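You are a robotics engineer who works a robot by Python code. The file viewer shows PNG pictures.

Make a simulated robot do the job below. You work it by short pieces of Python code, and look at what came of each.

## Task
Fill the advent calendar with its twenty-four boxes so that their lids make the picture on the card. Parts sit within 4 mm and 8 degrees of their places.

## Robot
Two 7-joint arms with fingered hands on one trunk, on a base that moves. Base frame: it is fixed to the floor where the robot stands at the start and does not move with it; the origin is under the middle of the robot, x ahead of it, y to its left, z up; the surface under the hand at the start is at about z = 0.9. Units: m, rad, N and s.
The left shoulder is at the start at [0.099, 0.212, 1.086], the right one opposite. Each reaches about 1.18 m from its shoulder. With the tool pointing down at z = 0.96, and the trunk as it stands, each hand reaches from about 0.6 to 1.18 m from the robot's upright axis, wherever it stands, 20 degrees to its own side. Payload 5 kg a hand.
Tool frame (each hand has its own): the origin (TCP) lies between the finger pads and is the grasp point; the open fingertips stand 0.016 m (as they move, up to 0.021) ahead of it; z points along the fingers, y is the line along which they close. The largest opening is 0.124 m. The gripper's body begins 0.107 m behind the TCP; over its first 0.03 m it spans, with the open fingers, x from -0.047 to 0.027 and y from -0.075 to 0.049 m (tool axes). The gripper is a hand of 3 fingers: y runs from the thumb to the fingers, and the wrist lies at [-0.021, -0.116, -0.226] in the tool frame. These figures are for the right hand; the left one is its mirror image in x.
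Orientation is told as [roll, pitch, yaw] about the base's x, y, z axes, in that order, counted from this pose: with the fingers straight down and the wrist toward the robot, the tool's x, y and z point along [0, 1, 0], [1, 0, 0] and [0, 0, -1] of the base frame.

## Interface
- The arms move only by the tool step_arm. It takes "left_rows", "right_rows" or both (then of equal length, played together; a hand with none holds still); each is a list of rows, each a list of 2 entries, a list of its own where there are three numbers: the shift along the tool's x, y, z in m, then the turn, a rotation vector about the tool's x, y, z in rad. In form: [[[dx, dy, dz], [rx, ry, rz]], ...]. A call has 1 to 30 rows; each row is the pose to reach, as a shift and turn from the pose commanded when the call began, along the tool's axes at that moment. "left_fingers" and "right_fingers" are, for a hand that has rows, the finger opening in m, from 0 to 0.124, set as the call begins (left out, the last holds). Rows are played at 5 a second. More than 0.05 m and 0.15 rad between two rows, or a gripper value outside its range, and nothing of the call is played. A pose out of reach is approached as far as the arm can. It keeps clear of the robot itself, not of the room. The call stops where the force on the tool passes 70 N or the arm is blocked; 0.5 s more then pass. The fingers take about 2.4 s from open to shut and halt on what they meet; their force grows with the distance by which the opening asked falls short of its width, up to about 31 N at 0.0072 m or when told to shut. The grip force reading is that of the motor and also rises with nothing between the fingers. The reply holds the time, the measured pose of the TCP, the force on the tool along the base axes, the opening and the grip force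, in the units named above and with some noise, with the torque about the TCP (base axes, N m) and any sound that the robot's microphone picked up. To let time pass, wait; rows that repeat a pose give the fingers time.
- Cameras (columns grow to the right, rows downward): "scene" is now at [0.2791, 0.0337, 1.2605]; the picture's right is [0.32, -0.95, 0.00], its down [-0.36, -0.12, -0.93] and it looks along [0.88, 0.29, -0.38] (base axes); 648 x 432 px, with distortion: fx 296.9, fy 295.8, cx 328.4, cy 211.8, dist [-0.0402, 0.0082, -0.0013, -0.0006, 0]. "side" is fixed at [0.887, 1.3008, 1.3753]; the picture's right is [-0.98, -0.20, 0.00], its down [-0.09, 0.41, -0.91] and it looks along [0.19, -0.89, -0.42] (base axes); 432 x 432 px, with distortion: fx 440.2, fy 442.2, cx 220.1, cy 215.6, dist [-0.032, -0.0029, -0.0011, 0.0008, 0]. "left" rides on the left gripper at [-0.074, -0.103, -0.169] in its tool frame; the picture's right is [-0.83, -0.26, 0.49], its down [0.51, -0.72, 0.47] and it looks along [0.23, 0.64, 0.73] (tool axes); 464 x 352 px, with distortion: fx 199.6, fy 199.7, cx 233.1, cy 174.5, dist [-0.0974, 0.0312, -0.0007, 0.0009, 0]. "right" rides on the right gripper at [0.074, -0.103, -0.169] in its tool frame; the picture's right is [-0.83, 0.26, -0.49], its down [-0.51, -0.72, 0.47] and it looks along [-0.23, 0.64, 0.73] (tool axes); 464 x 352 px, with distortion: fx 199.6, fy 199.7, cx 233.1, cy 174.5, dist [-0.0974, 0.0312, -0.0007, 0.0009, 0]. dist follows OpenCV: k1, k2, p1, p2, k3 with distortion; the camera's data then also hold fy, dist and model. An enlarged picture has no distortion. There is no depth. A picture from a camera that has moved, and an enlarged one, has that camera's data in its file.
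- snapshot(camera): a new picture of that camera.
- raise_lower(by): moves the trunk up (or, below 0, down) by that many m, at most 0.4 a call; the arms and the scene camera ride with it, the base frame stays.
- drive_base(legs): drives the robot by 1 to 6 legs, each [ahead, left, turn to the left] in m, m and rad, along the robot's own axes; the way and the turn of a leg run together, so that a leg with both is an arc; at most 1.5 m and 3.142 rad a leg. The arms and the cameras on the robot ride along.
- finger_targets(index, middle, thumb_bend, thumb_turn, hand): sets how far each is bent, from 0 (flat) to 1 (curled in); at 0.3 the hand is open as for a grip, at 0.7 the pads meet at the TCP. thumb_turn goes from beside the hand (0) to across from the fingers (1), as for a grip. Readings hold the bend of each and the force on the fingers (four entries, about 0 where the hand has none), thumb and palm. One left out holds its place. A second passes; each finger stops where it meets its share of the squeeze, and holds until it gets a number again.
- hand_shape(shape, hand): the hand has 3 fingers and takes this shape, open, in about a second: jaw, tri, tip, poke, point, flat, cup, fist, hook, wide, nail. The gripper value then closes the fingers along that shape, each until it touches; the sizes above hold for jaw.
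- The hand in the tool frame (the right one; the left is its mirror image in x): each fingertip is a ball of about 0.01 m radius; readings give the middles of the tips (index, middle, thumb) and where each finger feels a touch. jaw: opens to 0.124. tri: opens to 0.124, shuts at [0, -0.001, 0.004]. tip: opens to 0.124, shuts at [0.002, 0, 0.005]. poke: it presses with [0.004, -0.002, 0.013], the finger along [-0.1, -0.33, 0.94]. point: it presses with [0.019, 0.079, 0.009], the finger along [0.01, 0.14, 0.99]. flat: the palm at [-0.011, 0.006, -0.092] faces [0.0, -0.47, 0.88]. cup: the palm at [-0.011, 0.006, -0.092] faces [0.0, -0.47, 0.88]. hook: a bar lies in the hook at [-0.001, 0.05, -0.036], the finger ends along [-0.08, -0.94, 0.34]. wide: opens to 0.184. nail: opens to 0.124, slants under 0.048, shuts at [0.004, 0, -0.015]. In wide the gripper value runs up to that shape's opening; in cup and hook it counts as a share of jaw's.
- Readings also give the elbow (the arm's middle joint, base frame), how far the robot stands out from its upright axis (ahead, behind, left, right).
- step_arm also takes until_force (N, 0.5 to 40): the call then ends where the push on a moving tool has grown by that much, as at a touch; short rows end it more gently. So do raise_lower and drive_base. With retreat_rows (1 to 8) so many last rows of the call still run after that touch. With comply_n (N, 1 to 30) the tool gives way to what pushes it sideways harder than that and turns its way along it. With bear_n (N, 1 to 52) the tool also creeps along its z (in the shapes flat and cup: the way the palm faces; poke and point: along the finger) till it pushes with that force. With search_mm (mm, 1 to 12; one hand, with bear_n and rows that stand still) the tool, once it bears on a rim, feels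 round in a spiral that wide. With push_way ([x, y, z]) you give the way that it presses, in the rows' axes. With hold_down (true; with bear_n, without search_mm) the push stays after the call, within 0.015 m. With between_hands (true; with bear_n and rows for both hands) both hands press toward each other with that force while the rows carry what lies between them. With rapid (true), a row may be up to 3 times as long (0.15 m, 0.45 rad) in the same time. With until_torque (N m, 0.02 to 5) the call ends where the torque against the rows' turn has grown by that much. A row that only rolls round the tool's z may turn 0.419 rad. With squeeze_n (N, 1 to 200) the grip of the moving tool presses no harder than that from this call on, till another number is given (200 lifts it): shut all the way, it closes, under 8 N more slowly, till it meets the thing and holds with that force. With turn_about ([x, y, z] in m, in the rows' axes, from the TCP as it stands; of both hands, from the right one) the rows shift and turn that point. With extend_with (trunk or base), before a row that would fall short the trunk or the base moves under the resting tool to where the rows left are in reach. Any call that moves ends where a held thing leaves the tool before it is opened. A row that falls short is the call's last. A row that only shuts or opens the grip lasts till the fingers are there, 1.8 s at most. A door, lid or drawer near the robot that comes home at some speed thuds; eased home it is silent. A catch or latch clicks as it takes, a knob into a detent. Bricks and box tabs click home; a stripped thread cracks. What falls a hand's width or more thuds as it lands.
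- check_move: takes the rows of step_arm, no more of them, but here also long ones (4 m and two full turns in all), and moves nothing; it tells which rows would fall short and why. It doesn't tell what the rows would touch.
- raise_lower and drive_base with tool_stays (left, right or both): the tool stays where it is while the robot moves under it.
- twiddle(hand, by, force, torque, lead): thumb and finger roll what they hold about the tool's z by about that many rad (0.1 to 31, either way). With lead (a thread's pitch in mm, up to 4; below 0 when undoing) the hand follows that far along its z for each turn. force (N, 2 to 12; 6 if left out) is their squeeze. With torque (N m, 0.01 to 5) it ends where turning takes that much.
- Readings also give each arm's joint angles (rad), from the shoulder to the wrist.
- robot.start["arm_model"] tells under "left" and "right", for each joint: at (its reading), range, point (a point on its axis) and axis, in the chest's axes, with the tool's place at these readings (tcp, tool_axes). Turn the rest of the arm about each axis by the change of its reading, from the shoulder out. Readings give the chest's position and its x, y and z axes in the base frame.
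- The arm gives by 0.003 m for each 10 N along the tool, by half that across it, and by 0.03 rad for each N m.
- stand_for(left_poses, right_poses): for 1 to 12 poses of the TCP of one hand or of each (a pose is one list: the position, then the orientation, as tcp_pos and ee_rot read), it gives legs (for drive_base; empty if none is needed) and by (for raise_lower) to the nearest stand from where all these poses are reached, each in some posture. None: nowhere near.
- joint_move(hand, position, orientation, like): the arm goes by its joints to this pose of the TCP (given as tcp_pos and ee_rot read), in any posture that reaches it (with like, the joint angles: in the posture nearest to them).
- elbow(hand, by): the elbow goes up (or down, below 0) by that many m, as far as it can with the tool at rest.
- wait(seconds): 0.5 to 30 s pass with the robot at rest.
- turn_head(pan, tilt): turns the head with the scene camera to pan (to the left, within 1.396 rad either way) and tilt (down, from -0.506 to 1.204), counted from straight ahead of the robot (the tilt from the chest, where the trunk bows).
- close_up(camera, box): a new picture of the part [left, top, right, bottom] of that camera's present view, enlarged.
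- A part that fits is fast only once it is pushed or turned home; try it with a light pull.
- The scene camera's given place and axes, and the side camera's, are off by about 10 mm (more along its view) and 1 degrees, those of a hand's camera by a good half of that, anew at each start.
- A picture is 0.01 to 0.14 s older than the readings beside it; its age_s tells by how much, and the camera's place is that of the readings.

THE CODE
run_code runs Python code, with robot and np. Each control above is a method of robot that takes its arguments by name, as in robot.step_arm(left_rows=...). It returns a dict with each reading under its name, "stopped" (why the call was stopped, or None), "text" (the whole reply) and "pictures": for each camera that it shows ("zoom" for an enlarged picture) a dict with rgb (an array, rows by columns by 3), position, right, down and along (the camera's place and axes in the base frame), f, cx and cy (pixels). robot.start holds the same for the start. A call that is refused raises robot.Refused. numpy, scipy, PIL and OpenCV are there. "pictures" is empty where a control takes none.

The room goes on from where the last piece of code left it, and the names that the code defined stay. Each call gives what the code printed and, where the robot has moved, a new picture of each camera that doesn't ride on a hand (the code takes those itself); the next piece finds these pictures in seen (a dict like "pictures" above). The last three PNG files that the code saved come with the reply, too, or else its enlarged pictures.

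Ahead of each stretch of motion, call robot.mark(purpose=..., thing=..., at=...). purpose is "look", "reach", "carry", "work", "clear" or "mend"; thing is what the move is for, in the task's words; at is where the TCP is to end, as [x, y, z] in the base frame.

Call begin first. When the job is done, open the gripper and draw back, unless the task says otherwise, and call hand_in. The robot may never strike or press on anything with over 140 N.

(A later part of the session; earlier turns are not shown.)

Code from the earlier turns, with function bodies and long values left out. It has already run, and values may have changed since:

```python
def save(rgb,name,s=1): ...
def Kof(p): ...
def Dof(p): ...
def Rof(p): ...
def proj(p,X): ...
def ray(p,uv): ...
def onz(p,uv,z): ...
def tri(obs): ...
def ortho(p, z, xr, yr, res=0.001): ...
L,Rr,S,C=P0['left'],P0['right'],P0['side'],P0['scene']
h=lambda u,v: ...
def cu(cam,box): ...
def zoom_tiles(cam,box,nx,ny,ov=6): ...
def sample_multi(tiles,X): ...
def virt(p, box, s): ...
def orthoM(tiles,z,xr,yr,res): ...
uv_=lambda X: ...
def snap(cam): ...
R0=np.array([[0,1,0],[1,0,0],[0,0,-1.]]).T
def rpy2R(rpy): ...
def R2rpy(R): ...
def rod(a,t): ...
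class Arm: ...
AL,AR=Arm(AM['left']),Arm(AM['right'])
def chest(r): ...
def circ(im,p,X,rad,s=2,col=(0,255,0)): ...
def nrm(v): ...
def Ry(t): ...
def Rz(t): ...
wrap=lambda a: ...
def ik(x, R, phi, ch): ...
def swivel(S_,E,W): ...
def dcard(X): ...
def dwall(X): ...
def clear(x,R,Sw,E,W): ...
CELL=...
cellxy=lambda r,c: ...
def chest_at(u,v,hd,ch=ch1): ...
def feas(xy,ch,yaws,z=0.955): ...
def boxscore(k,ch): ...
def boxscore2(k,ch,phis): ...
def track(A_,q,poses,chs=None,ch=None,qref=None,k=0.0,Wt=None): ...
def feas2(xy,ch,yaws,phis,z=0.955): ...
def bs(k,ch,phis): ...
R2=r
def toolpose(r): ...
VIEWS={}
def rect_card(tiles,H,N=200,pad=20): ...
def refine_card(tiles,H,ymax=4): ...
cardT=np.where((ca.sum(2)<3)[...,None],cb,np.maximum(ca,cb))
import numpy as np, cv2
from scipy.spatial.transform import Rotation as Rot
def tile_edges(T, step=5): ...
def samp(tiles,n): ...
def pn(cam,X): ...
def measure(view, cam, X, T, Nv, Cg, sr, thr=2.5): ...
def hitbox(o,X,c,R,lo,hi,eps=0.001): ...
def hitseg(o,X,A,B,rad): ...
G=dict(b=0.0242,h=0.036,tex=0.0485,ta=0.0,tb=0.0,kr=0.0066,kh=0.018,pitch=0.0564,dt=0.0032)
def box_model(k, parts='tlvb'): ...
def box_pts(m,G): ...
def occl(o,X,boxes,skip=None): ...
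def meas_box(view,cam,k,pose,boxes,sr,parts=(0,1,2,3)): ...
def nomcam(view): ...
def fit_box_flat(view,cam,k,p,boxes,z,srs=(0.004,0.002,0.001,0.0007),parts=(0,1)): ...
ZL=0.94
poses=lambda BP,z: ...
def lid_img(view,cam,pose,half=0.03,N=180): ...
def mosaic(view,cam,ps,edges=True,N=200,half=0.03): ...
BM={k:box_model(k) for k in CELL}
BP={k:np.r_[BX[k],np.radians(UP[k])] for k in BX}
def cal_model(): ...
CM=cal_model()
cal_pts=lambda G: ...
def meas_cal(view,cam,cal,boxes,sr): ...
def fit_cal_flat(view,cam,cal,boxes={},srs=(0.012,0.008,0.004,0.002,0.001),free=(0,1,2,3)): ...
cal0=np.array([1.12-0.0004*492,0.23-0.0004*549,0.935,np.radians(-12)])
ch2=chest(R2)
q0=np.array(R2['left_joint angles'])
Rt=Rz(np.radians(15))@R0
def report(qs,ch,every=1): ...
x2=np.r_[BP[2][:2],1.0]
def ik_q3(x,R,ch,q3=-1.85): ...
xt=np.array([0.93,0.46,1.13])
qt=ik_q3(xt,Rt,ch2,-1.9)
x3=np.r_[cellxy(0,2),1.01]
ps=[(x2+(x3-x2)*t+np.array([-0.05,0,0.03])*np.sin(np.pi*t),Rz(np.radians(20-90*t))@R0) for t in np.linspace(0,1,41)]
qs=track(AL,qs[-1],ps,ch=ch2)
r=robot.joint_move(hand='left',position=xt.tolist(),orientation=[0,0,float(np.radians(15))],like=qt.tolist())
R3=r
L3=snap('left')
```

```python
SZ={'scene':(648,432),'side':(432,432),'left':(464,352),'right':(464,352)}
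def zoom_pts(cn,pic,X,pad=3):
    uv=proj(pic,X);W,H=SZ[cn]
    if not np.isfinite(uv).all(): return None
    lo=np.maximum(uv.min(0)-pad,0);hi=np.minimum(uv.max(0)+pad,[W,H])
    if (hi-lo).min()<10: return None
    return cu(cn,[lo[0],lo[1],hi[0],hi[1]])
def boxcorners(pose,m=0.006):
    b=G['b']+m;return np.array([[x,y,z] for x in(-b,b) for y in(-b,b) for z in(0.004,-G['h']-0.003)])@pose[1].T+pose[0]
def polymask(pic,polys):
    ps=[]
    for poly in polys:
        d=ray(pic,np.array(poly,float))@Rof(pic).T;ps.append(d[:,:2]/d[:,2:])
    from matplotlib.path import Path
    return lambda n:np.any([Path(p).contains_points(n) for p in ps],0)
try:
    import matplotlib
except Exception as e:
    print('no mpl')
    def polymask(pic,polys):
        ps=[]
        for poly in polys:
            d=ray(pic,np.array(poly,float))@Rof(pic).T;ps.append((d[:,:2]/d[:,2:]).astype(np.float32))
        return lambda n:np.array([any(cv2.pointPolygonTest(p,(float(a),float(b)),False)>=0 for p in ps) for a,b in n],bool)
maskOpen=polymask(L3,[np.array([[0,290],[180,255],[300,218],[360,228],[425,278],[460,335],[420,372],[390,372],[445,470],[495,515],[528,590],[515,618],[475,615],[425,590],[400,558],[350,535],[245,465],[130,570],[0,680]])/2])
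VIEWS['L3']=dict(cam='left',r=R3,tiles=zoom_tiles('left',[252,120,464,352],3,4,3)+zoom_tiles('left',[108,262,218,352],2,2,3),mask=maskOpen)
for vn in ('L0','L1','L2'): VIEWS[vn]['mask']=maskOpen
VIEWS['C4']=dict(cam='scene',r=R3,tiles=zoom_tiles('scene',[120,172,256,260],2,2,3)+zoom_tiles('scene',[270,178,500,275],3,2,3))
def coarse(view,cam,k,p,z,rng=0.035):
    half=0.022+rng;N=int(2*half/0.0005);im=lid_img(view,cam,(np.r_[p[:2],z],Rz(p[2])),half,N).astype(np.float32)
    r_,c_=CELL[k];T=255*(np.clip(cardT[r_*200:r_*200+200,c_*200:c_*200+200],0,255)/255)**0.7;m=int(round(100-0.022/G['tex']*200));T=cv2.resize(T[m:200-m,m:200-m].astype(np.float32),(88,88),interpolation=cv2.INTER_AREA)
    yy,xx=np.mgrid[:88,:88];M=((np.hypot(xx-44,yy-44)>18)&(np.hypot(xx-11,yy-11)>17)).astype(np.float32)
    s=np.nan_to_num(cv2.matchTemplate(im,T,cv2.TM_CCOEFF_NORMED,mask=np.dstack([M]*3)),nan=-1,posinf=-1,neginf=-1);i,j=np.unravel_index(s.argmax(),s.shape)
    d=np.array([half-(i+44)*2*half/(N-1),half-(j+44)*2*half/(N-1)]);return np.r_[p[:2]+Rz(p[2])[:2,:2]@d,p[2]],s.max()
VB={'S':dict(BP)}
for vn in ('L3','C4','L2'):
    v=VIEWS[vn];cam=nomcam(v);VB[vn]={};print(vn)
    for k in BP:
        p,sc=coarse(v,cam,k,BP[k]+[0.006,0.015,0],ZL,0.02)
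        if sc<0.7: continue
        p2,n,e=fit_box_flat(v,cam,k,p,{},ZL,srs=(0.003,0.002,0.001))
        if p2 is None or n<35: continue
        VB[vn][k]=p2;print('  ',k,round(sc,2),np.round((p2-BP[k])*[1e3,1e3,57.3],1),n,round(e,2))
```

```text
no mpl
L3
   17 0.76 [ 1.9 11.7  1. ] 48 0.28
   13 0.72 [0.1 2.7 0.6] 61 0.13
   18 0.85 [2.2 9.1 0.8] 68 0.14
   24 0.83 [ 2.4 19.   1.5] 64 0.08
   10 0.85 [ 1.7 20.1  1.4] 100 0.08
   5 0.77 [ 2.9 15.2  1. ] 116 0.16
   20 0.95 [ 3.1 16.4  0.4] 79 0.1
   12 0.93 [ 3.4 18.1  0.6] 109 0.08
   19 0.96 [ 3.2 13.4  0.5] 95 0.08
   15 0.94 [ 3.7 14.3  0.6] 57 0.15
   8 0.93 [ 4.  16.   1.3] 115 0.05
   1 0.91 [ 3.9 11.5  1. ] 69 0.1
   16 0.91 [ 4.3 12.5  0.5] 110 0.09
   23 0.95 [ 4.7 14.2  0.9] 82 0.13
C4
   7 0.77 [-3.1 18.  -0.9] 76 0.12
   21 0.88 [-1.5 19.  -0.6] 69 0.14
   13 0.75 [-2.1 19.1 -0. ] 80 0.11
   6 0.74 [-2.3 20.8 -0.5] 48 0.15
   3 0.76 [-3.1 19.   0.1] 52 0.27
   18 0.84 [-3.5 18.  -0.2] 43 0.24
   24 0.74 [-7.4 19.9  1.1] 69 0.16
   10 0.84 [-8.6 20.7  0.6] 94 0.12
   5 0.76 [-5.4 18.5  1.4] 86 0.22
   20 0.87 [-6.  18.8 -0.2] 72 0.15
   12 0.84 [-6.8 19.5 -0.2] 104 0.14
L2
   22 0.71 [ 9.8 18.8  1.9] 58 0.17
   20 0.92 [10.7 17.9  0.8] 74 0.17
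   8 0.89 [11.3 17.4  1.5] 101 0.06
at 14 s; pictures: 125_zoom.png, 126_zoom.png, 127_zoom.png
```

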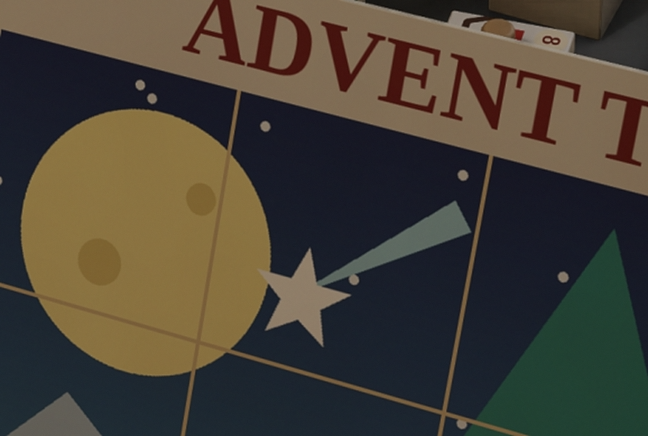

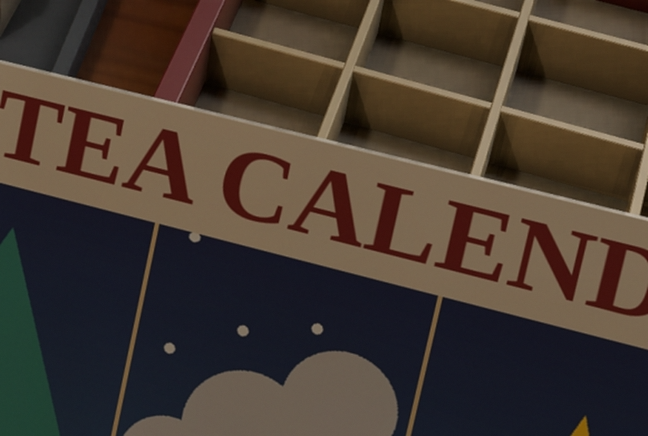

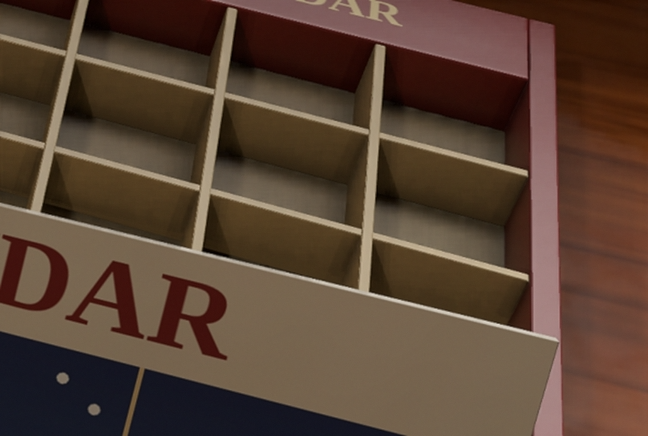

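```python
GK=['b','h','tex','ta','tb','pitch','dt']
ST=dict(left=np.zeros(6),side=np.zeros(6),scene=np.zeros(6),G=np.array([G[k] for k in GK]),zl=np.array([0.94]),cal=np.array([0.923,0.008,0.935,-0.209]))
for k in BP: ST[('t',k)]=BP[k]+[0.003,0.012,0.01]
def camof(view,S_,jit=None):
    o,R=nomcam(view);c=S_[view['cam']]
    if jit is not None: c=c+jit
    return o+R.T@c[:3],Rot.from_rotvec(c[3:]).as_matrix()@R
def vcam(vn,S_=None):
    S_=S_ or ST;return camof(VIEWS[vn],S_,S_.get(('j',vn)))
def objpts(key,idx,S_):
    Gd=dict(zip(GK,S_['G']))
    if key=='cal': c=S_['cal'];return (CM[0][idx]*Gd['pitch']+CM[1][idx]*Gd['dt'])@Rz(c[3]).T+c[:3]
    m=BM[key[1]];Xl=box_pts([m[0][idx],m[1][idx]],Gd);p=S_[key]
    return Xl@Rz(p[2]).T+np.r_[p[:2],S_['zl'][0] if key[0]=='t' else S_['zp'][0]]
def ba(obs,fs=0.25,iters=8,fixed=(),jsig=(0.0003,0.0006),verbose=True):
    keys=[];
    for vn,key,*_ in obs:
        if ('j',vn) not in ST and vn!='S': ST[('j',vn)]=np.zeros(6)
    def deps(vn,key): return [d for d in [VIEWS[vn]['cam'],('j',vn),'G',key]+([] if key=='cal' else ['zl' if key[0]=='t' else 'zp']) if d in ST and d not in fixed]
    for vn,key,*_ in obs:
        for d in deps(vn,key):
            if d not in keys: keys.append(d)
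    off={};n=0
    for k in keys: off[k]=n;n+=len(ST[k])
    def rs(o,S_):
        vn,key,idx,um,nn=o;cam=vcam(vn,S_);X=objpts(key,idx,S_);f=max(t['f'] for t in VIEWS[vn]['tiles'])
        return ((pn(cam,X)-um)*nn).sum(1)*min(f,1200)   # px
    for it in range(iters):
        H=np.zeros((n,n));g=np.zeros(n);allr=[]
        for o in obs:
            r0=rs(o,ST);ds=deps(o[0],o[1]);cols=[];J=[]
            for d in ds:
                if d[0]=='j':
                    if VIEWS[o[0]]['cam'] in ds:
                        J+=J[:6];cols+=list(range(off[d],off[d]+6));continue
                for i in range(len(ST[d])):
                    S2=dict(ST);v=ST[d].copy();v[i]+=1e-6;S2[d]=v;J.append((rs(o,S2)-r0)/1e-6);cols.append(off[d]+i)
            sc=max(0.7,fs*0.6**it);J=np.array(J).T;w=1/(1+(r0/sc)**2)/(0.7**2)/6;H[np.ix_(cols,cols)]+=J.T@(J*w[:,None]);g[cols]+=J.T@(w*r0);allr.append(r0)
        for k in keys:
            sig=None
            if k=='left': sig=np.r_[[0.005]*3,[0.01]*3]
            elif k in('side','scene'): sig=np.r_[[0.015]*3,[0.02]*3]
            elif k[0]=='j': sig=np.r_[[jsig[0]]*3,[jsig[1]]*3]
            ii=np.arange(off[k],off[k]+len(ST[k]))
            if sig is not None: H[ii,ii]+=1/sig**2;g[ii]+=ST[k]/sig**2
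            else: H[ii,ii]+=1/0.02**2
        dx=-np.linalg.solve(H,g)
        for k in keys: ST[k]=ST[k]+dx[off[k]:off[k]+len(ST[k])]
    G.update(dict(zip(GK,ST['G'])));Cv=np.sqrt(np.diag(np.linalg.inv(H)))
    if verbose:
        for k in keys:
            if isinstance(k,str): print(k,ST[k],'+-',Cv[off[k]:off[k]+len(ST[k])])
        for vn in dict.fromkeys(o[0] for o in obs):
            r_=np.concatenate([a for a,o in zip(allr,obs) if o[0]==vn]);print(vn,len(r_),'med %.2f'%np.median(abs(r_)),(ST.get(('j',vn),np.zeros(6))*1e3).round(2))
obs=[]
for vn in VB:
    v=VIEWS[vn];cam=nomcam(v)
    for k,p in VB[vn].items():
        i,um,n=meas_box(v,cam,k,(np.r_[p[:2],ZL],Rz(p[2])),poses(VB[vn],ZL),0.0008,(0,1));obs.append((vn,('t',k),i,um,n))
for vn in ('L2','S','C3','C4','L0'):
    v=VIEWS[vn];cam=nomcam(v);c,n,e=fit_cal_flat(v,cam,cal0);print(vn,c,n,e);i,um,n=meas_cal(v,cam,c,{},0.002);obs.append((vn,'cal',i,um,n))
ba(obs,fs=30,iters=12)
def trayposes(keys=None): return {k:(np.r_[ST[('t',k)][:2],ST['zl'][0]],Rz(ST[('t',k)][2])) for k in (keys if keys is not None else CELL)}
def remeasure(vns,sr,parts=(0,1,2,3)):
    obs=[]
    for vn in vns:
        v=VIEWS[vn];cam=vcam(vn);tp=trayposes(v.get('tray'));allb={**tp,**v.get('others',{})}
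        for k in tp:
            if k in v.get('skip',()): continue
            if vn[0]=='C' and k in (1,16,23,15,8,19): continue
            if ((tp[k][0]-cam[0])@cam[1][2])<0.05 or not np.isfinite(samp(v['tiles'],pn(cam,tp[k][0][None]))).all(): continue
            i,um,n=meas_box(v,cam,k,tp[k],allb,sr,parts)
            if len(i)>25: obs.append((vn,('t',k),i,um,n))
        i,um,n=meas_cal(v,cam,ST['cal'],allb,sr*1.3)
        if len(i)>25: obs.append((vn,'cal',i,um,n))
    return obs
for sr in (0.0025,0.0012):
    obs=remeasure(['S','L2','L3','C3','C4'],sr);ba(obs,fs=3,iters=6,verbose=sr<0.002)
```

```text
L2 [ 0.9248  0.0102  0.9352 -0.2077] 355 0.24249186480936175
S [ 0.9121  0.0054  0.9418 -0.2098] 331 0.19177297491664969
C3 [ 0.9195  0.0054  0.9389 -0.2102] 122 0.29232015086678464
C4 [ 0.9199  0.0055  0.939  -0.2173] 121 0.2822355606665583
L0 [ 0.9202  0.0071  0.9349 -0.2107] 213 0.5491614393276646
side [-0.0004 -0.0009 -0.0033  0.006   0.0074  0.0103] +- [0.0026 0.0041 0.0028 0.0005 0.002  0.001 ]
G [ 0.0244  0.036   0.0562 -0.0002 -0.0002  0.0562  0.0037] +- [0.     0.02   0.0001 0.     0.     0.0001 0.0001]
zl [0.9411] +- [0.0044]
left [ 0.0002 -0.0049  0.0017  0.0078 -0.002   0.0057] +- [0.0024 0.0023 0.0033 0.0013 0.0012 0.0017]
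scene [ 0.0095 -0.0001  0.0181 -0.005   0.0052  0.0111] +- [0.0018 0.0036 0.0028 0.0015 0.0022 0.0015]
cal [ 0.9232  0.0071  0.9369 -0.2001] +- [0.0014 0.0015 0.0044 0.0022]
S 2852 med 0.17 [0. 0. 0. 0. 0. 0.]
L3 1515 med 0.24 [-0.06 -0.08 -0.05 -0.3  -0.32 -0.52]
C4 1398 med 0.28 [ 0.25 -0.76  0.08 -2.7  -0.76  0.99]
L2 801 med 0.16 [ 0.05 -0.01  0.03  0.21  0.29  0.62]
C3 214 med 1.44 [-0.24  0.76 -0.08  2.7   0.77 -0.98]
L0 455 med 0.42 [ 0.01  0.07  0.03  0.12  0.02 -0.08]
side [-0.003  -0.0025  0.0001  0.0067  0.0044  0.0078] +- [0.0031 0.0041 0.0031 0.0003 0.0027 0.0013]
G [ 0.0244  0.0355  0.0563 -0.0003 -0.0002  0.0562  0.0036] +- [0.     0.0001 0.0001 0.     0.     0.0001 0.0001]
zl [0.9405] +- [0.0044]
cal [ 0.9219  0.0048  0.9358 -0.2041] +- [0.0016 0.0018 0.0044 0.003 ]
left [ 0.002  -0.0052  0.0012  0.0053 -0.0044  0.0033] +- [0.0026 0.0024 0.0033 0.0016 0.0016 0.0022]
scene [ 0.0118 -0.0045  0.0186 -0.0011  0.0044  0.0112] +- [0.0014 0.0035 0.0028 0.0008 0.0025 0.0019]
S 3716 med 0.16 [0. 0. 0. 0. 0. 0.]
L2 1359 med 0.19 [ 0.05  0.   -0.    0.27  0.4   0.37]
L3 2348 med 0.26 [-0.04 -0.02  0.01 -0.25 -0.41 -0.35]
C3 711 med 0.67 [-0.24  0.49 -0.41  1.92  0.74 -0.1 ]
C4 2935 med 0.21 [ 0.24 -0.49  0.42 -1.92 -0.74  0.11]
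at 14 s; pictures: none, as the robot has not moved
```

```python
CMD=dict(x=xt.copy(),yaw=np.radians(15),tilt=np.zeros(3));LAST={'r':R3};LOG=[]
def Rcmd(yaw,tilt): return Rz(yaw)@Rot.from_rotvec(tilt).as_matrix()@R0
def timed(P,Y,vmax=0.042,wmax=0.135,slow_end=0.35,slow_start=0.4,n_ramp=2.0):
    # P (n,3), Y (n,) dense path -> row samples with eased ends
    c=np.r_[0,np.cumsum(np.hypot(np.linalg.norm(np.diff(P,axis=0),axis=1)/vmax,0*np.diff(Y)).clip(abs(np.diff(Y))/wmax,None))]
    s=np.linspace(0,c[-1],400);v=np.minimum.reduce([np.ones(400),np.sqrt(slow_start**2*.25+s/n_ramp),np.sqrt(slow_end**2*.25+(c[-1]-s)/n_ramp/1.3)])
    t=np.r_[0,np.cumsum(np.diff(s)/(0.5*(v[1:]+v[:-1])))];n=max(1,int(np.ceil(t[-1])));ss=np.interp(np.arange(1,n+1)*t[-1]/n,t,s)
    return np.stack([np.interp(ss,c,P[:,i]) for i in range(3)],1),np.interp(ss,c,Y),ss/c[-1]
def smooth(t): t=np.clip(t,0,1);return t*t*(3-2*t)
def bez(*C,n=60):
    from math import comb
    t=np.linspace(0,1,n)[:,None];m=len(C)-1;return sum(comb(m,i)*t**i*(1-t)**(m-i)*np.array(c) for i,c in enumerate(C))
def mkrows(Ps,Ys,Ts):
    Rc_=Rcmd(CMD['yaw'],CMD['tilt']);return [[(Rc_.T@(p-CMD['x'])).tolist(),Rot.from_matrix(Rc_.T@Rcmd(y,t)).as_rotvec().tolist()] for p,y,t in zip(Ps,Ys,Ts)]
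def simulate(Ps,Ys,Ts,q=None):
    r=LAST['r'];ch=chest(r);qs=track(AL,r['left_joint angles'] if q is None else q,[(p,Rcmd(y,t)) for p,y,t in zip(Ps,Ys,Ts)],ch=ch);o=[]
    for q in qs:
        x,R,P,A=AL.fk(q,ch);o.append([*clear(x,R,P[1],P[3],P[5]),np.minimum(q-AL.rng[:,0],AL.rng[:,1]-q).min(),np.degrees(swivel(P[1],P[3],P[5]))])
    return qs,np.array(o)
def play(Ps,Ys,Ts,fingers=None,quiet=False,**kw):
    rows=mkrows(Ps,Ys,Ts);a=dict(left_rows=rows,**kw)
    if fingers is not None: a['left_fingers']=float(fingers)
    q0=LAST['r']['left_joint angles'];t0=LAST['r']['clock']
    r=robot.step_arm(**a);LOG.append((q0,Ps,Ys,Ts,r));LAST['r']=r
    if r['stopped'] is None: CMD.update(x=np.array(Ps[-1]),yaw=float(Ys[-1]),tilt=np.array(Ts[-1]))
    if not quiet or r['stopped']: brief(r,len(rows),t0)
    return r
def brief(r,n=0,t0=0):
    q=np.array(r['left_joint angles']);x,R,P,A=AL.fk(q,chest(r));c1,c2=clear(x,R,P[1],P[3],P[5])
    print('rows',n,'dt %.1f'%(r['clock']-t0),'stop',r['stopped'],'tcp',r['left_tcp_pos'],r['left_ee_rot'],'F',r['left_ft_force'],'w',r['left_grip_width'],r['left_grasp_force'],'q',q.round(2),'sw %.0f card %.3f wall %.3f'%(np.degrees(swivel(P[1],P[3],P[5])),c1,c2))
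NEST=np.array([0.004,0,0])
yaw=np.radians(20);kb=ST[('t',2)];xg=np.r_[kb[:2],0.988]-Rcmd(yaw,np.zeros(3))@NEST
P=bez(CMD['x'],CMD['x']*.5+xg*.5+[0,0,0.02],xg+[0,0,0.07],xg);Y=CMD['yaw']+(yaw-CMD['yaw'])*smooth(np.linspace(0,1,len(P)))
Ps,Ys,_=timed(P,Y);Ts=np.zeros((len(Ps),3));qs,o=simulate(Ps,Ys,Ts);print(len(Ps),o.min(0),qs[-1],o[-1]);print(robot.check_move(left_rows=mkrows(Ps,Ys,Ts))['text'])
pr0=snap('right');print(pr0['position'],pr0['right'],pr0['along'])
robot.mark(purpose='reach',thing='box 2 (tower spire)',at=xg.tolist())
r=play(Ps,Ys,Ts,fingers=0.034);print(r['left_fingertips'],r['left_bend'])
pr0=snap('right');print(pr0['position'],pr0['right'],pr0['along'])
L4=snap('left');save(L4['rgb'],'l4.png',2)
z=zoom_pts('side',S,xg+np.array([[-.06,0,-.085],[.06,0,.04]]));save(np.clip(z['rgb']*1.5,0,255),'s4.png',2)
```

```text
13 [ 0.1823  0.1426  0.6368 92.0323] [ 1.6412  1.4386 -1.8958  0.9874  1.4634 -0.6365  0.5318] [  0.3139   0.1426   0.6699 110.5834]
every row is in reach
left fingertips at the last pose, as now bent (base frame): [[1.123, 0.818, 0.984], [1.115, 0.842, 0.983], [0.986, 0.778, 0.986]]
[ 0.5044 -0.2444  1.6011] [-0.1389 -0.8595  0.4919] [ 0.4721 -0.4941 -0.7301]
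rows 13 dt 3.1 stop None tcp [1.0529, 0.8023, 0.9885] [-0.001, 0.0, 0.346] F [0.3, 0.6, 0.1] w 0.0354 0.1 q [ 1.68  1.44 -1.94  0.99  1.47 -0.64  0.52] sw 111 card 0.314 wall 0.142
[[-0.0079, 0.0275, 0.005], [0.0161, 0.0273, 0.0054], [-0.0001, -0.0277, 0.0025]] [0.59, 0.59, 0.58, 1.0]
[ 0.5044 -0.244   1.6013] [-0.139  -0.8593  0.4923] [ 0.4724 -0.4944 -0.7297]
at 17 s; pictures: scene, side, l4.png, s4.png
```

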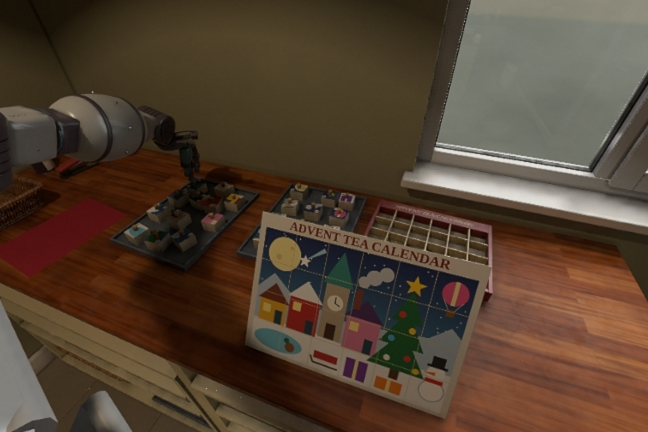

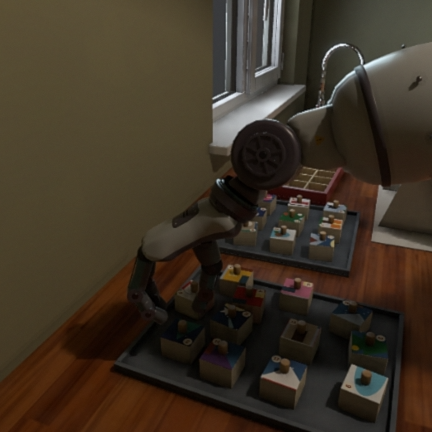

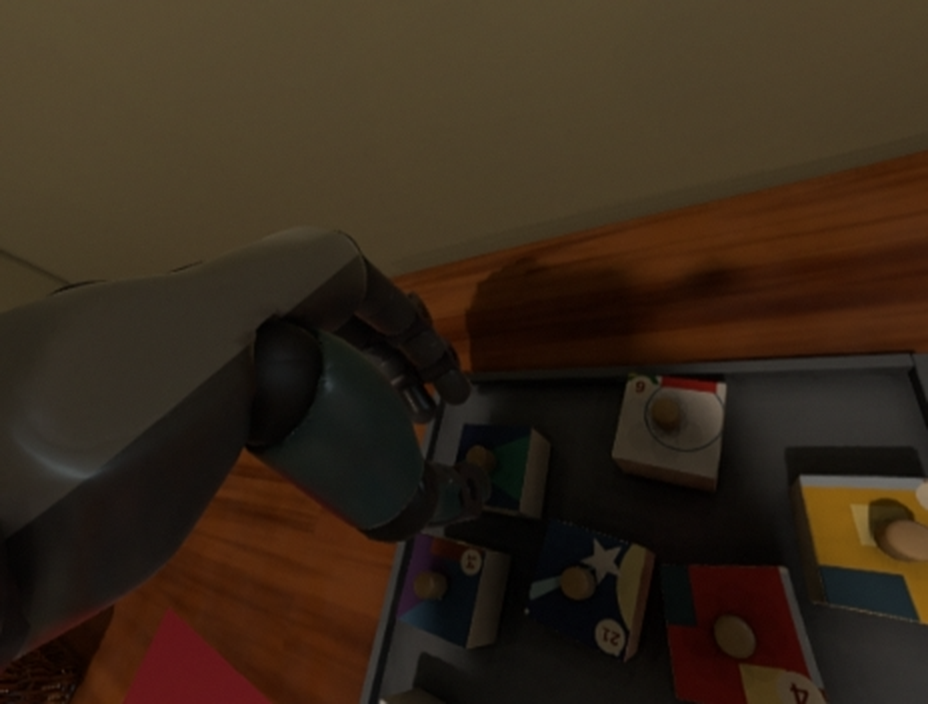

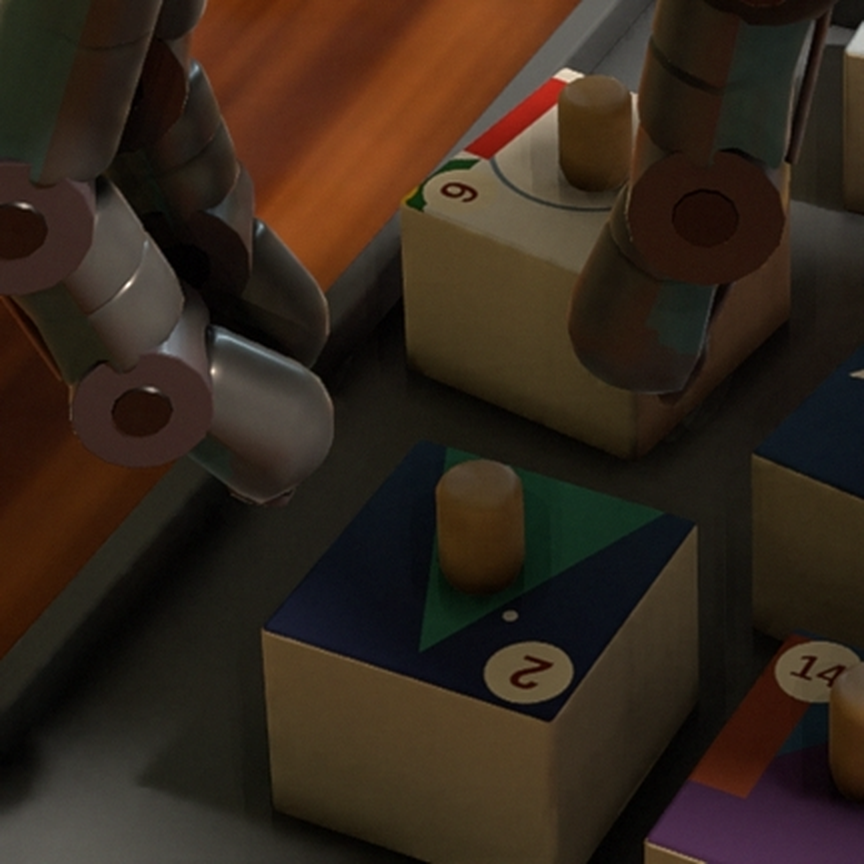

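```python
R4=r
maskNarrow=polymask(L4,[np.array([[0,290],[180,255],[300,218],[360,228],[430,295],[465,355],[478,400],[445,410],[432,430],[430,455],[480,460],[497,490],[485,522],[430,540],[385,550],[245,465],[130,570],[0,680]])/2])
VIEWS['L4']=dict(cam='left',r=R4,tiles=zoom_tiles('left',[190,180,464,352],3,3,3),mask=maskNarrow)
MOUNT_p=np.array([-0.074,-0.103,-0.169])
# nominal mount from all views
Ms=[];ps_=[]
for vn in ('L0','L1','L2','L3','L4'):
    v=VIEWS[vn];x,R=toolpose(v['r']);o,Rc_=nomcam(v);Ms.append(Rot.from_matrix(Rc_@R));ps_.append(R.T@(o-x))
    xf,Rf,_,_=AL.fk(v['r']['left_joint angles'],chest(v['r']));print(vn,ps_[-1],Rf.T@(o-xf))
MR=Rot.concatenate(Ms).mean().as_matrix();MP=np.mean(ps_,0);print(MR,MP)
def tool_from(pic):
    R=Rof(pic).T@MR;return pic['position']-R@MP,R
for sr in (0.004,0.002,0.001):
    obs=remeasure(['S','L2','L3','L4','C4'],sr);ba(obs,fs=5,iters=6,verbose=sr<0.002,jsig=(0.0002,0.0004))
def draw(pic,cam,items,s=2,gain=1.6):
    im=np.clip(cv2.resize(np.asarray(pic['rgb']).astype(np.uint8),None,fx=s,fy=s,interpolation=cv2.INTER_CUBIC)*gain,0,255).astype(np.uint8).copy()
    q=dict(pic);q.update(position=cam[0],right=cam[1][0],down=cam[1][1],along=cam[1][2])
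    for it in items:
        if it[0]=='ball':
            X,rad=it[1:3];d=nrm(X-cam[0]);a=nrm(np.cross(d,[0,0.1,1]));b=np.cross(d,a);t=np.linspace(0,2*np.pi,40)[:,None];pts=X+rad*(np.cos(t)*a+np.sin(t)*b)
        else: pts=it[1]
        uv=np.nan_to_num((proj(q,pts)+.5)*s-.5,nan=-50).clip(-3000,3000)
        if it[0]=='pts':
            for u_ in uv: cv2.circle(im,tuple(np.round(u_).astype(int)),1,it[-1],-1)
        else: cv2.polylines(im,[np.round(uv*16).astype(np.int32)],False,it[-1],1,cv2.LINE_AA,4)
    return im
def box_items(pose,col=(0,255,0)):
    c,R=pose;b=G['b'];sq=np.array([[b,b,0],[b,-b,0],[-b,-b,0],[-b,b,0],[b,b,0]]);t=np.linspace(0,2*np.pi,30)
    cir=np.c_[G['kr']*np.cos(t),G['kr']*np.sin(t),0*t]
    return [('line',a@R.T+c,col) for a in (sq,sq-[0,0,G['h']],cir,cir+[0,0,G['kh']])]
x,R=tool_from(L4);print(x,R2rpy(R))
tips=[('ball',x+R@np.array(t),0.01,(255,0,0)) for t in r['left_fingertips']]
save(draw(z,vcam('S'),tips+box_items(trayposes()[2])),'s4.png')
zl=cu('left',[190,165,290,270]);save(draw(zl,vcam('L4'),tips+box_items(trayposes()[2]),gain=2.5),'l4.png')
```

```text
L0 [-0.075  -0.103  -0.1688] [-0.075  -0.1036 -0.1687]
L1 [-0.0748 -0.1046 -0.1694] [-0.0727 -0.1041 -0.1683]
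L2 [-0.0726 -0.1031 -0.1701] [-0.0735 -0.1042 -0.171 ]
L3 [-0.073  -0.1032 -0.1686] [-0.0738 -0.104  -0.1685]
L4 [-0.073  -0.102  -0.1678] [-0.0727 -0.1022 -0.1685]
[[-0.8305 -0.2628  0.4912]
 [ 0.5069 -0.722   0.4708]
 [ 0.2309  0.64    0.7328]] [-0.0737 -0.1032 -0.1689]
side [-0.0067 -0.0045  0.0041  0.0069 -0.0002  0.0058] +- [0.0011 0.0039 0.0021 0.0003 0.001  0.0006]
G [ 0.0244  0.0354  0.0562 -0.0002 -0.0002  0.0562  0.0036] +- [0.     0.0001 0.0001 0.     0.     0.     0.0001]
zl [0.9409] +- [0.0043]
cal [ 0.9199  0.0021  0.9361 -0.2093] +- [0.0009 0.001  0.0043 0.0011]
left [ 0.0041 -0.0058  0.      0.0027 -0.0069 -0.0003] +- [0.0023 0.0022 0.0032 0.0008 0.0007 0.0008]
scene [ 0.012  -0.0044  0.0189 -0.0032  0.0003  0.0081] +- [0.001  0.0034 0.0028 0.0008 0.0011 0.0008]
S 3716 med 0.16 [0. 0. 0. 0. 0. 0.]
L2 1359 med 0.19 [ 0.02  0.   -0.02  0.2   0.25  0.33]
L3 2338 med 0.27 [ 0.01 -0.01  0.04 -0.21 -0.22 -0.36]
L4 594 med 0.30 [-0.02  0.   -0.02  0.01 -0.04  0.03]
C4 2932 med 0.20 [ 0. -0.  0. -0.  0.  0.]
[1.0539 0.8039 0.9878] [ 0.0021 -0.0017  0.3456]
at 17 s; pictures: s4.png, l4.png
```

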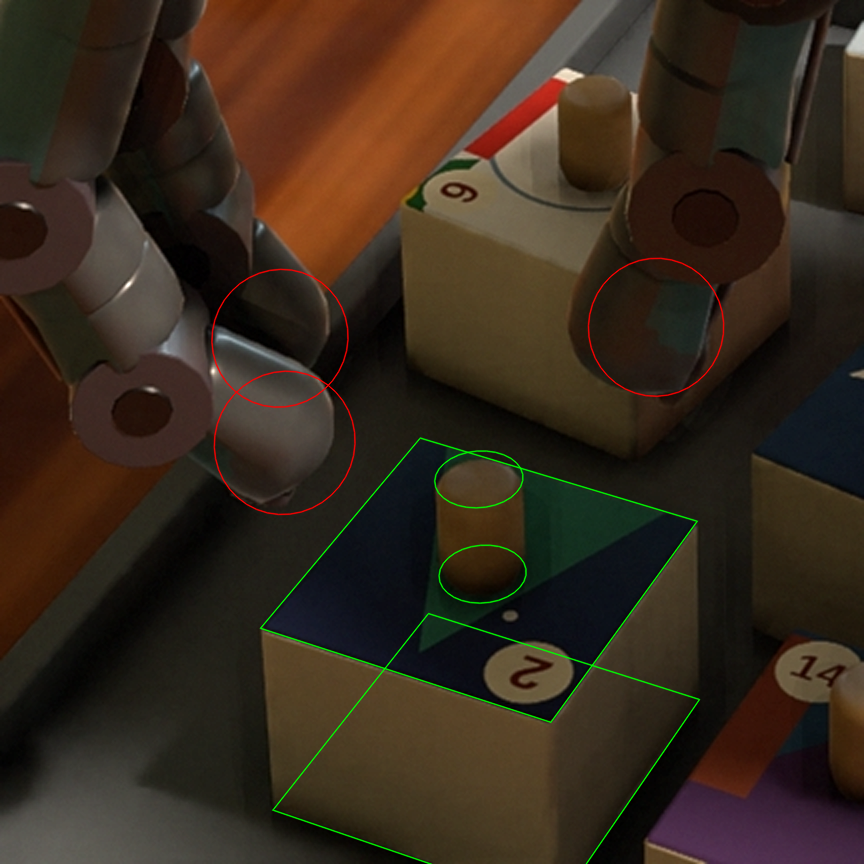

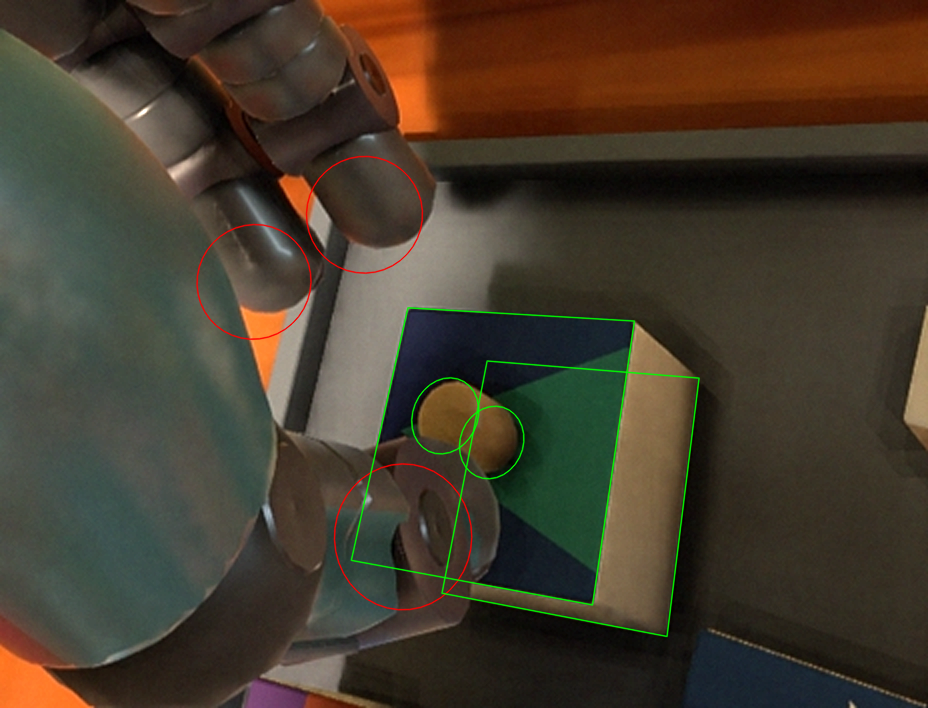

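```python
_objpts=objpts
def objpts(key,idx,S_):
    if key=='pt': return idx
    return _objpts(key,idx,S_)
def ptobs(vn,pic,Xs,uv2,rep=6):
    uv=(np.array(uv2,float)+.5)/2-.5;n=np.c_[(uv[:,0]-pic['cx'])/pic['f'],(uv[:,1]-pic['cy'])/pic['f']]
    X=np.tile(np.repeat(Xs,2,0),(rep,1));return (vn,'pt',X,np.tile(np.repeat(n,2,0),(rep,1)),np.tile(np.eye(2)*0.5,(len(Xs)*rep,1)))
T4=np.array([x+R@np.array(t) for t in r['left_fingertips']])
PTS=[ptobs('S',z,T4,[[260,332],[264,434],[636,325]]),ptobs('L4',zl,T4[:2],[[378,192],[266,258]])]
for sr in (0.002,0.001):
    obs=remeasure(['S','L2','L3','L4','C4'],sr);ba(obs+PTS,fs=30,iters=12,verbose=sr<0.002,jsig=(0.0002,0.0004))
save(draw(z,vcam('S'),tips+box_items(trayposes()[2])),'s4.png')
save(draw(zl,vcam('L4'),tips+box_items(trayposes()[2]),gain=2.5),'l4.png')
print(ST[('t',2)],R.T@(trayposes()[2][0]-x))
```

```text
side [-0.0026 -0.0041  0.0029  0.0069  0.002   0.0068] +- [0.0005 0.0005 0.0005 0.0003 0.0006 0.0005]
G [ 0.0243  0.0354  0.0561 -0.0002 -0.0002  0.0562  0.0036] +- [0.     0.0001 0.0001 0.     0.     0.     0.0001]
zl [0.9417] +- [0.0004]
cal [ 0.9187  0.005   0.9369 -0.2067] +- [0.0005 0.0004 0.0005 0.0007]
left [ 0.0023 -0.0032 -0.0007  0.0037 -0.0063  0.0019] +- [0.0004 0.0004 0.0005 0.0005 0.0007 0.0006]
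scene [ 0.0106 -0.004   0.0189 -0.0033  0.0019  0.0097] +- [0.001  0.0007 0.0006 0.0008 0.0009 0.0006]
S 3751 med 0.17 [0. 0. 0. 0. 0. 0.]
L2 1358 med 0.18 [ 0.22 -0.01 -0.06  0.23 -0.17  0.54]
L3 2338 med 0.26 [-0.1  -0.22  0.31 -0.49  0.15 -0.5 ]
L4 618 med 0.32 [-0.12  0.22 -0.26  0.27  0.   -0.04]
C4 2926 med 0.20 [ 0. -0.  0. -0.  0.  0.]
[1.0502 0.804  1.3627] [ 0.0013 -0.0035  0.0461]
at 17 s; pictures: s4.png, l4.png
```

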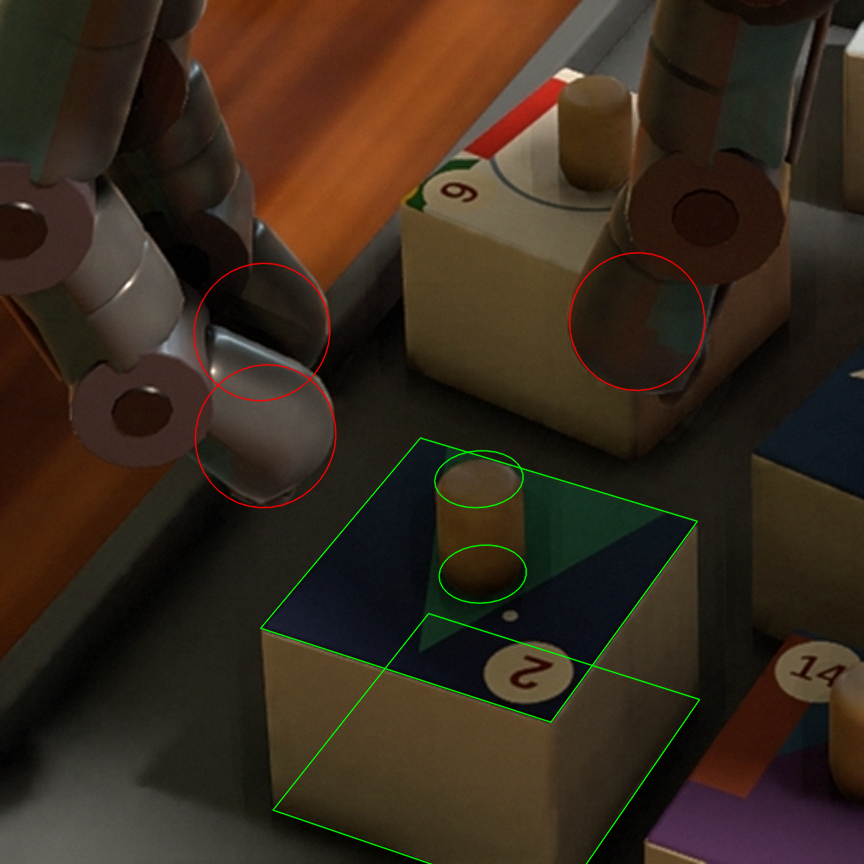

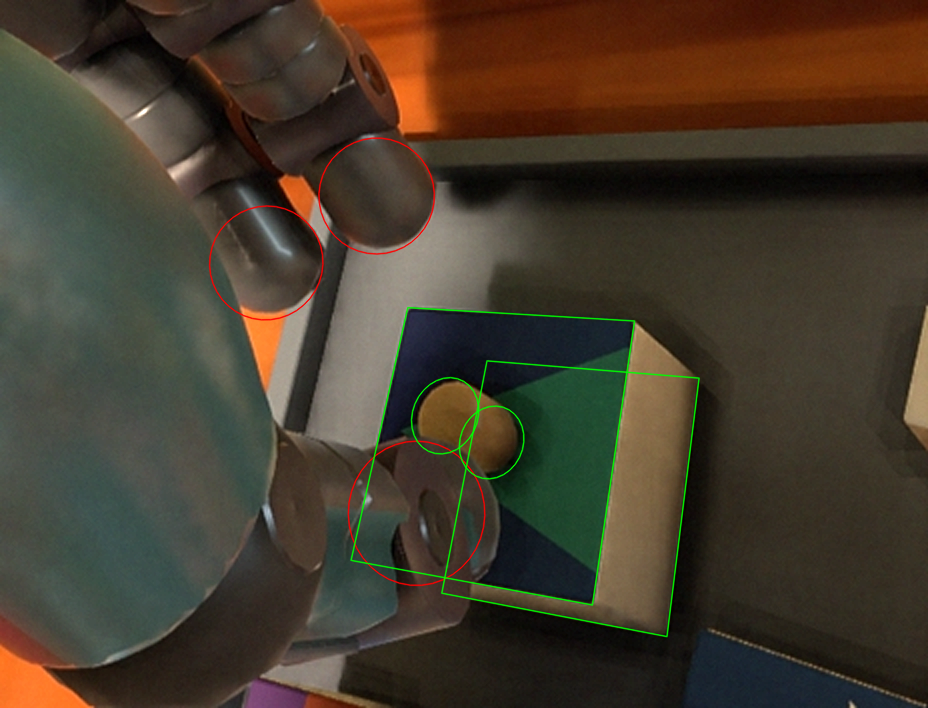

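```python
G['kr']=0.0063;G['kh']=0.017
NEST=np.array([0.004,0.002,0.016])   # lid centre in the tool frame
xg=trayposes()[2][0]-Rcmd(yaw,np.zeros(3))@NEST
P=bez(CMD['x'],np.r_[xg[:2],CMD['x'][2]-0.008],xg+[0,0,0.01],xg);Ps,Ys,_=timed(P,np.full(len(P),yaw),vmax=0.02);Ts=np.zeros((len(Ps),3))
robot.mark(purpose='reach',thing='box 2 (tower spire)',at=xg.tolist())
r=play(Ps,Ys,Ts,until_force=4)
p5=snap('left');x,R=tool_from(p5);print(x,xg,R2rpy(R),R.T@(trayposes()[2][0]-x))
if r['stopped'] is None:
    r=play([CMD['x']],[yaw],[np.zeros(3)],fingers=0.0,squeeze_n=12);print(r['text'])
z=zoom_pts('side',S,xg+np.array([[-.06,0,-.06],[.06,0,.05]]));zl=cu('left',[190,170,280,265])
x,R=tool_from(zl);tips=[('ball',x+R@np.array(t),0.01,(255,0,0)) for t in r['left_fingertips']]
save(draw(z,vcam('S'),tips+box_items(trayposes()[2]),gain=2),'s4.png')
save(draw(zl,camof(dict(cam='left',tiles=[zl]),ST),tips+box_items(trayposes()[2]),gain=2.5),'l4.png')
```

```text
rows 4 dt 1.6 stop None tcp [1.0496, 0.7999, 0.959] [-0.001, 0.0, 0.346] F [-1.6, -0.3, 0.4] w 0.0354 0.0 q [ 1.62  1.42 -1.95  0.98  1.48 -0.58  0.56] sw 114 card 0.306 wall 0.145
[1.0496 0.8002 0.959 ] [1.0497 0.7996 0.9577] [ 0.0022 -0.0017  0.3458] [0.0033 0.0019 0.0173]
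rows 1 dt 2.1 stop None tcp [1.0496, 0.7996, 0.9595] [0.0, -0.003, 0.347] F [-0.2, -0.4, 0.4] w 0.0 12.0 q [ 1.62  1.42 -1.95  0.99  1.48 -0.58  0.56] sw 114 card 0.306 wall 0.145
clock: 20.5
left_tcp_pos: [1.0496, 0.7996, 0.9595]
left_ee_rot: [0.0, -0.003, 0.347]
left_ft_force: [-0.2, -0.4, 0.4]
left_mean force: [0.0, -0.12, 0.01]
left_torque: [0.0, 0.02, 0.03]
left_grip_width: 0.0
left_grasp_force: 12.0
left_shape: jaw
left_bend: [0.71, 0.7, 0.68, 1.0]
left_finger forces: [7.4, 7.7, 0.0, 0.1, 8.8, 0.0]
left_fingertips: [[-0.0086, 0.0045, 0.0053], [0.0146, 0.0091, 0.0057], [-0.0009, -0.0134, 0.003]]
left_touch: [[-0.0018, 0.0019, 0.0051], [0.0105, 0.0042, 0.0049], [0.0017, -0.0047, 0.003]]
left_joint angles: [1.625, 1.424, -1.946, 0.986, 1.482, -0.578, 0.557]
left_elbow: [0.5238, 0.7346, 1.3485]
right_tcp_pos: [0.5638, -0.3567, 1.4311]
right_ee_rot: [0.001, -0.002, -0.463]
right_ft_force: [-0.7, -1.2, 0.5]
right_mean force: [-0.11, -0.15, -0.03]
right_torque: [0.01, 0.01, 0.0]
right_grip_width: 0.1236
right_grasp_force: 0.0
right_shape: jaw
right_bend: [0.3, 0.3, 0.3, 0.97]
right_finger forces: [0.0, 0.0, 0.0, 0.1, 0.0, 0.1]
right_fingertips: [[0.0088, 0.0715, 0.0035], [-0.0153, 0.0723, 0.0051], [0.0001, -0.0717, 0.002]]
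right_joint angles: [1.707, 0.949, -0.88, 1.913, -1.883, 1.799, -2.347]
right_elbow: [0.1361, -0.4857, 1.3884]
left joints allow a turn about the tool's z of: [0.175, -1.396]
trunk travel left (down, up): [-0.554, 0.009]
robot x, y, heading: [0.1203, 0.1765, -0.464]
stands out: [0.731, 0.26, 1.036, 0.68]
chest position: [0.1117, 0.1801, 1.3744]
chest axes: [[0.8834, -0.4422, -0.1547], [0.4476, 0.8942, 0.0001], [0.1383, -0.0693, 0.988]]
head pan, tilt: [0.649, 0.681]
at 20 s; pictures: scene, side, s4.png, l4.png
```

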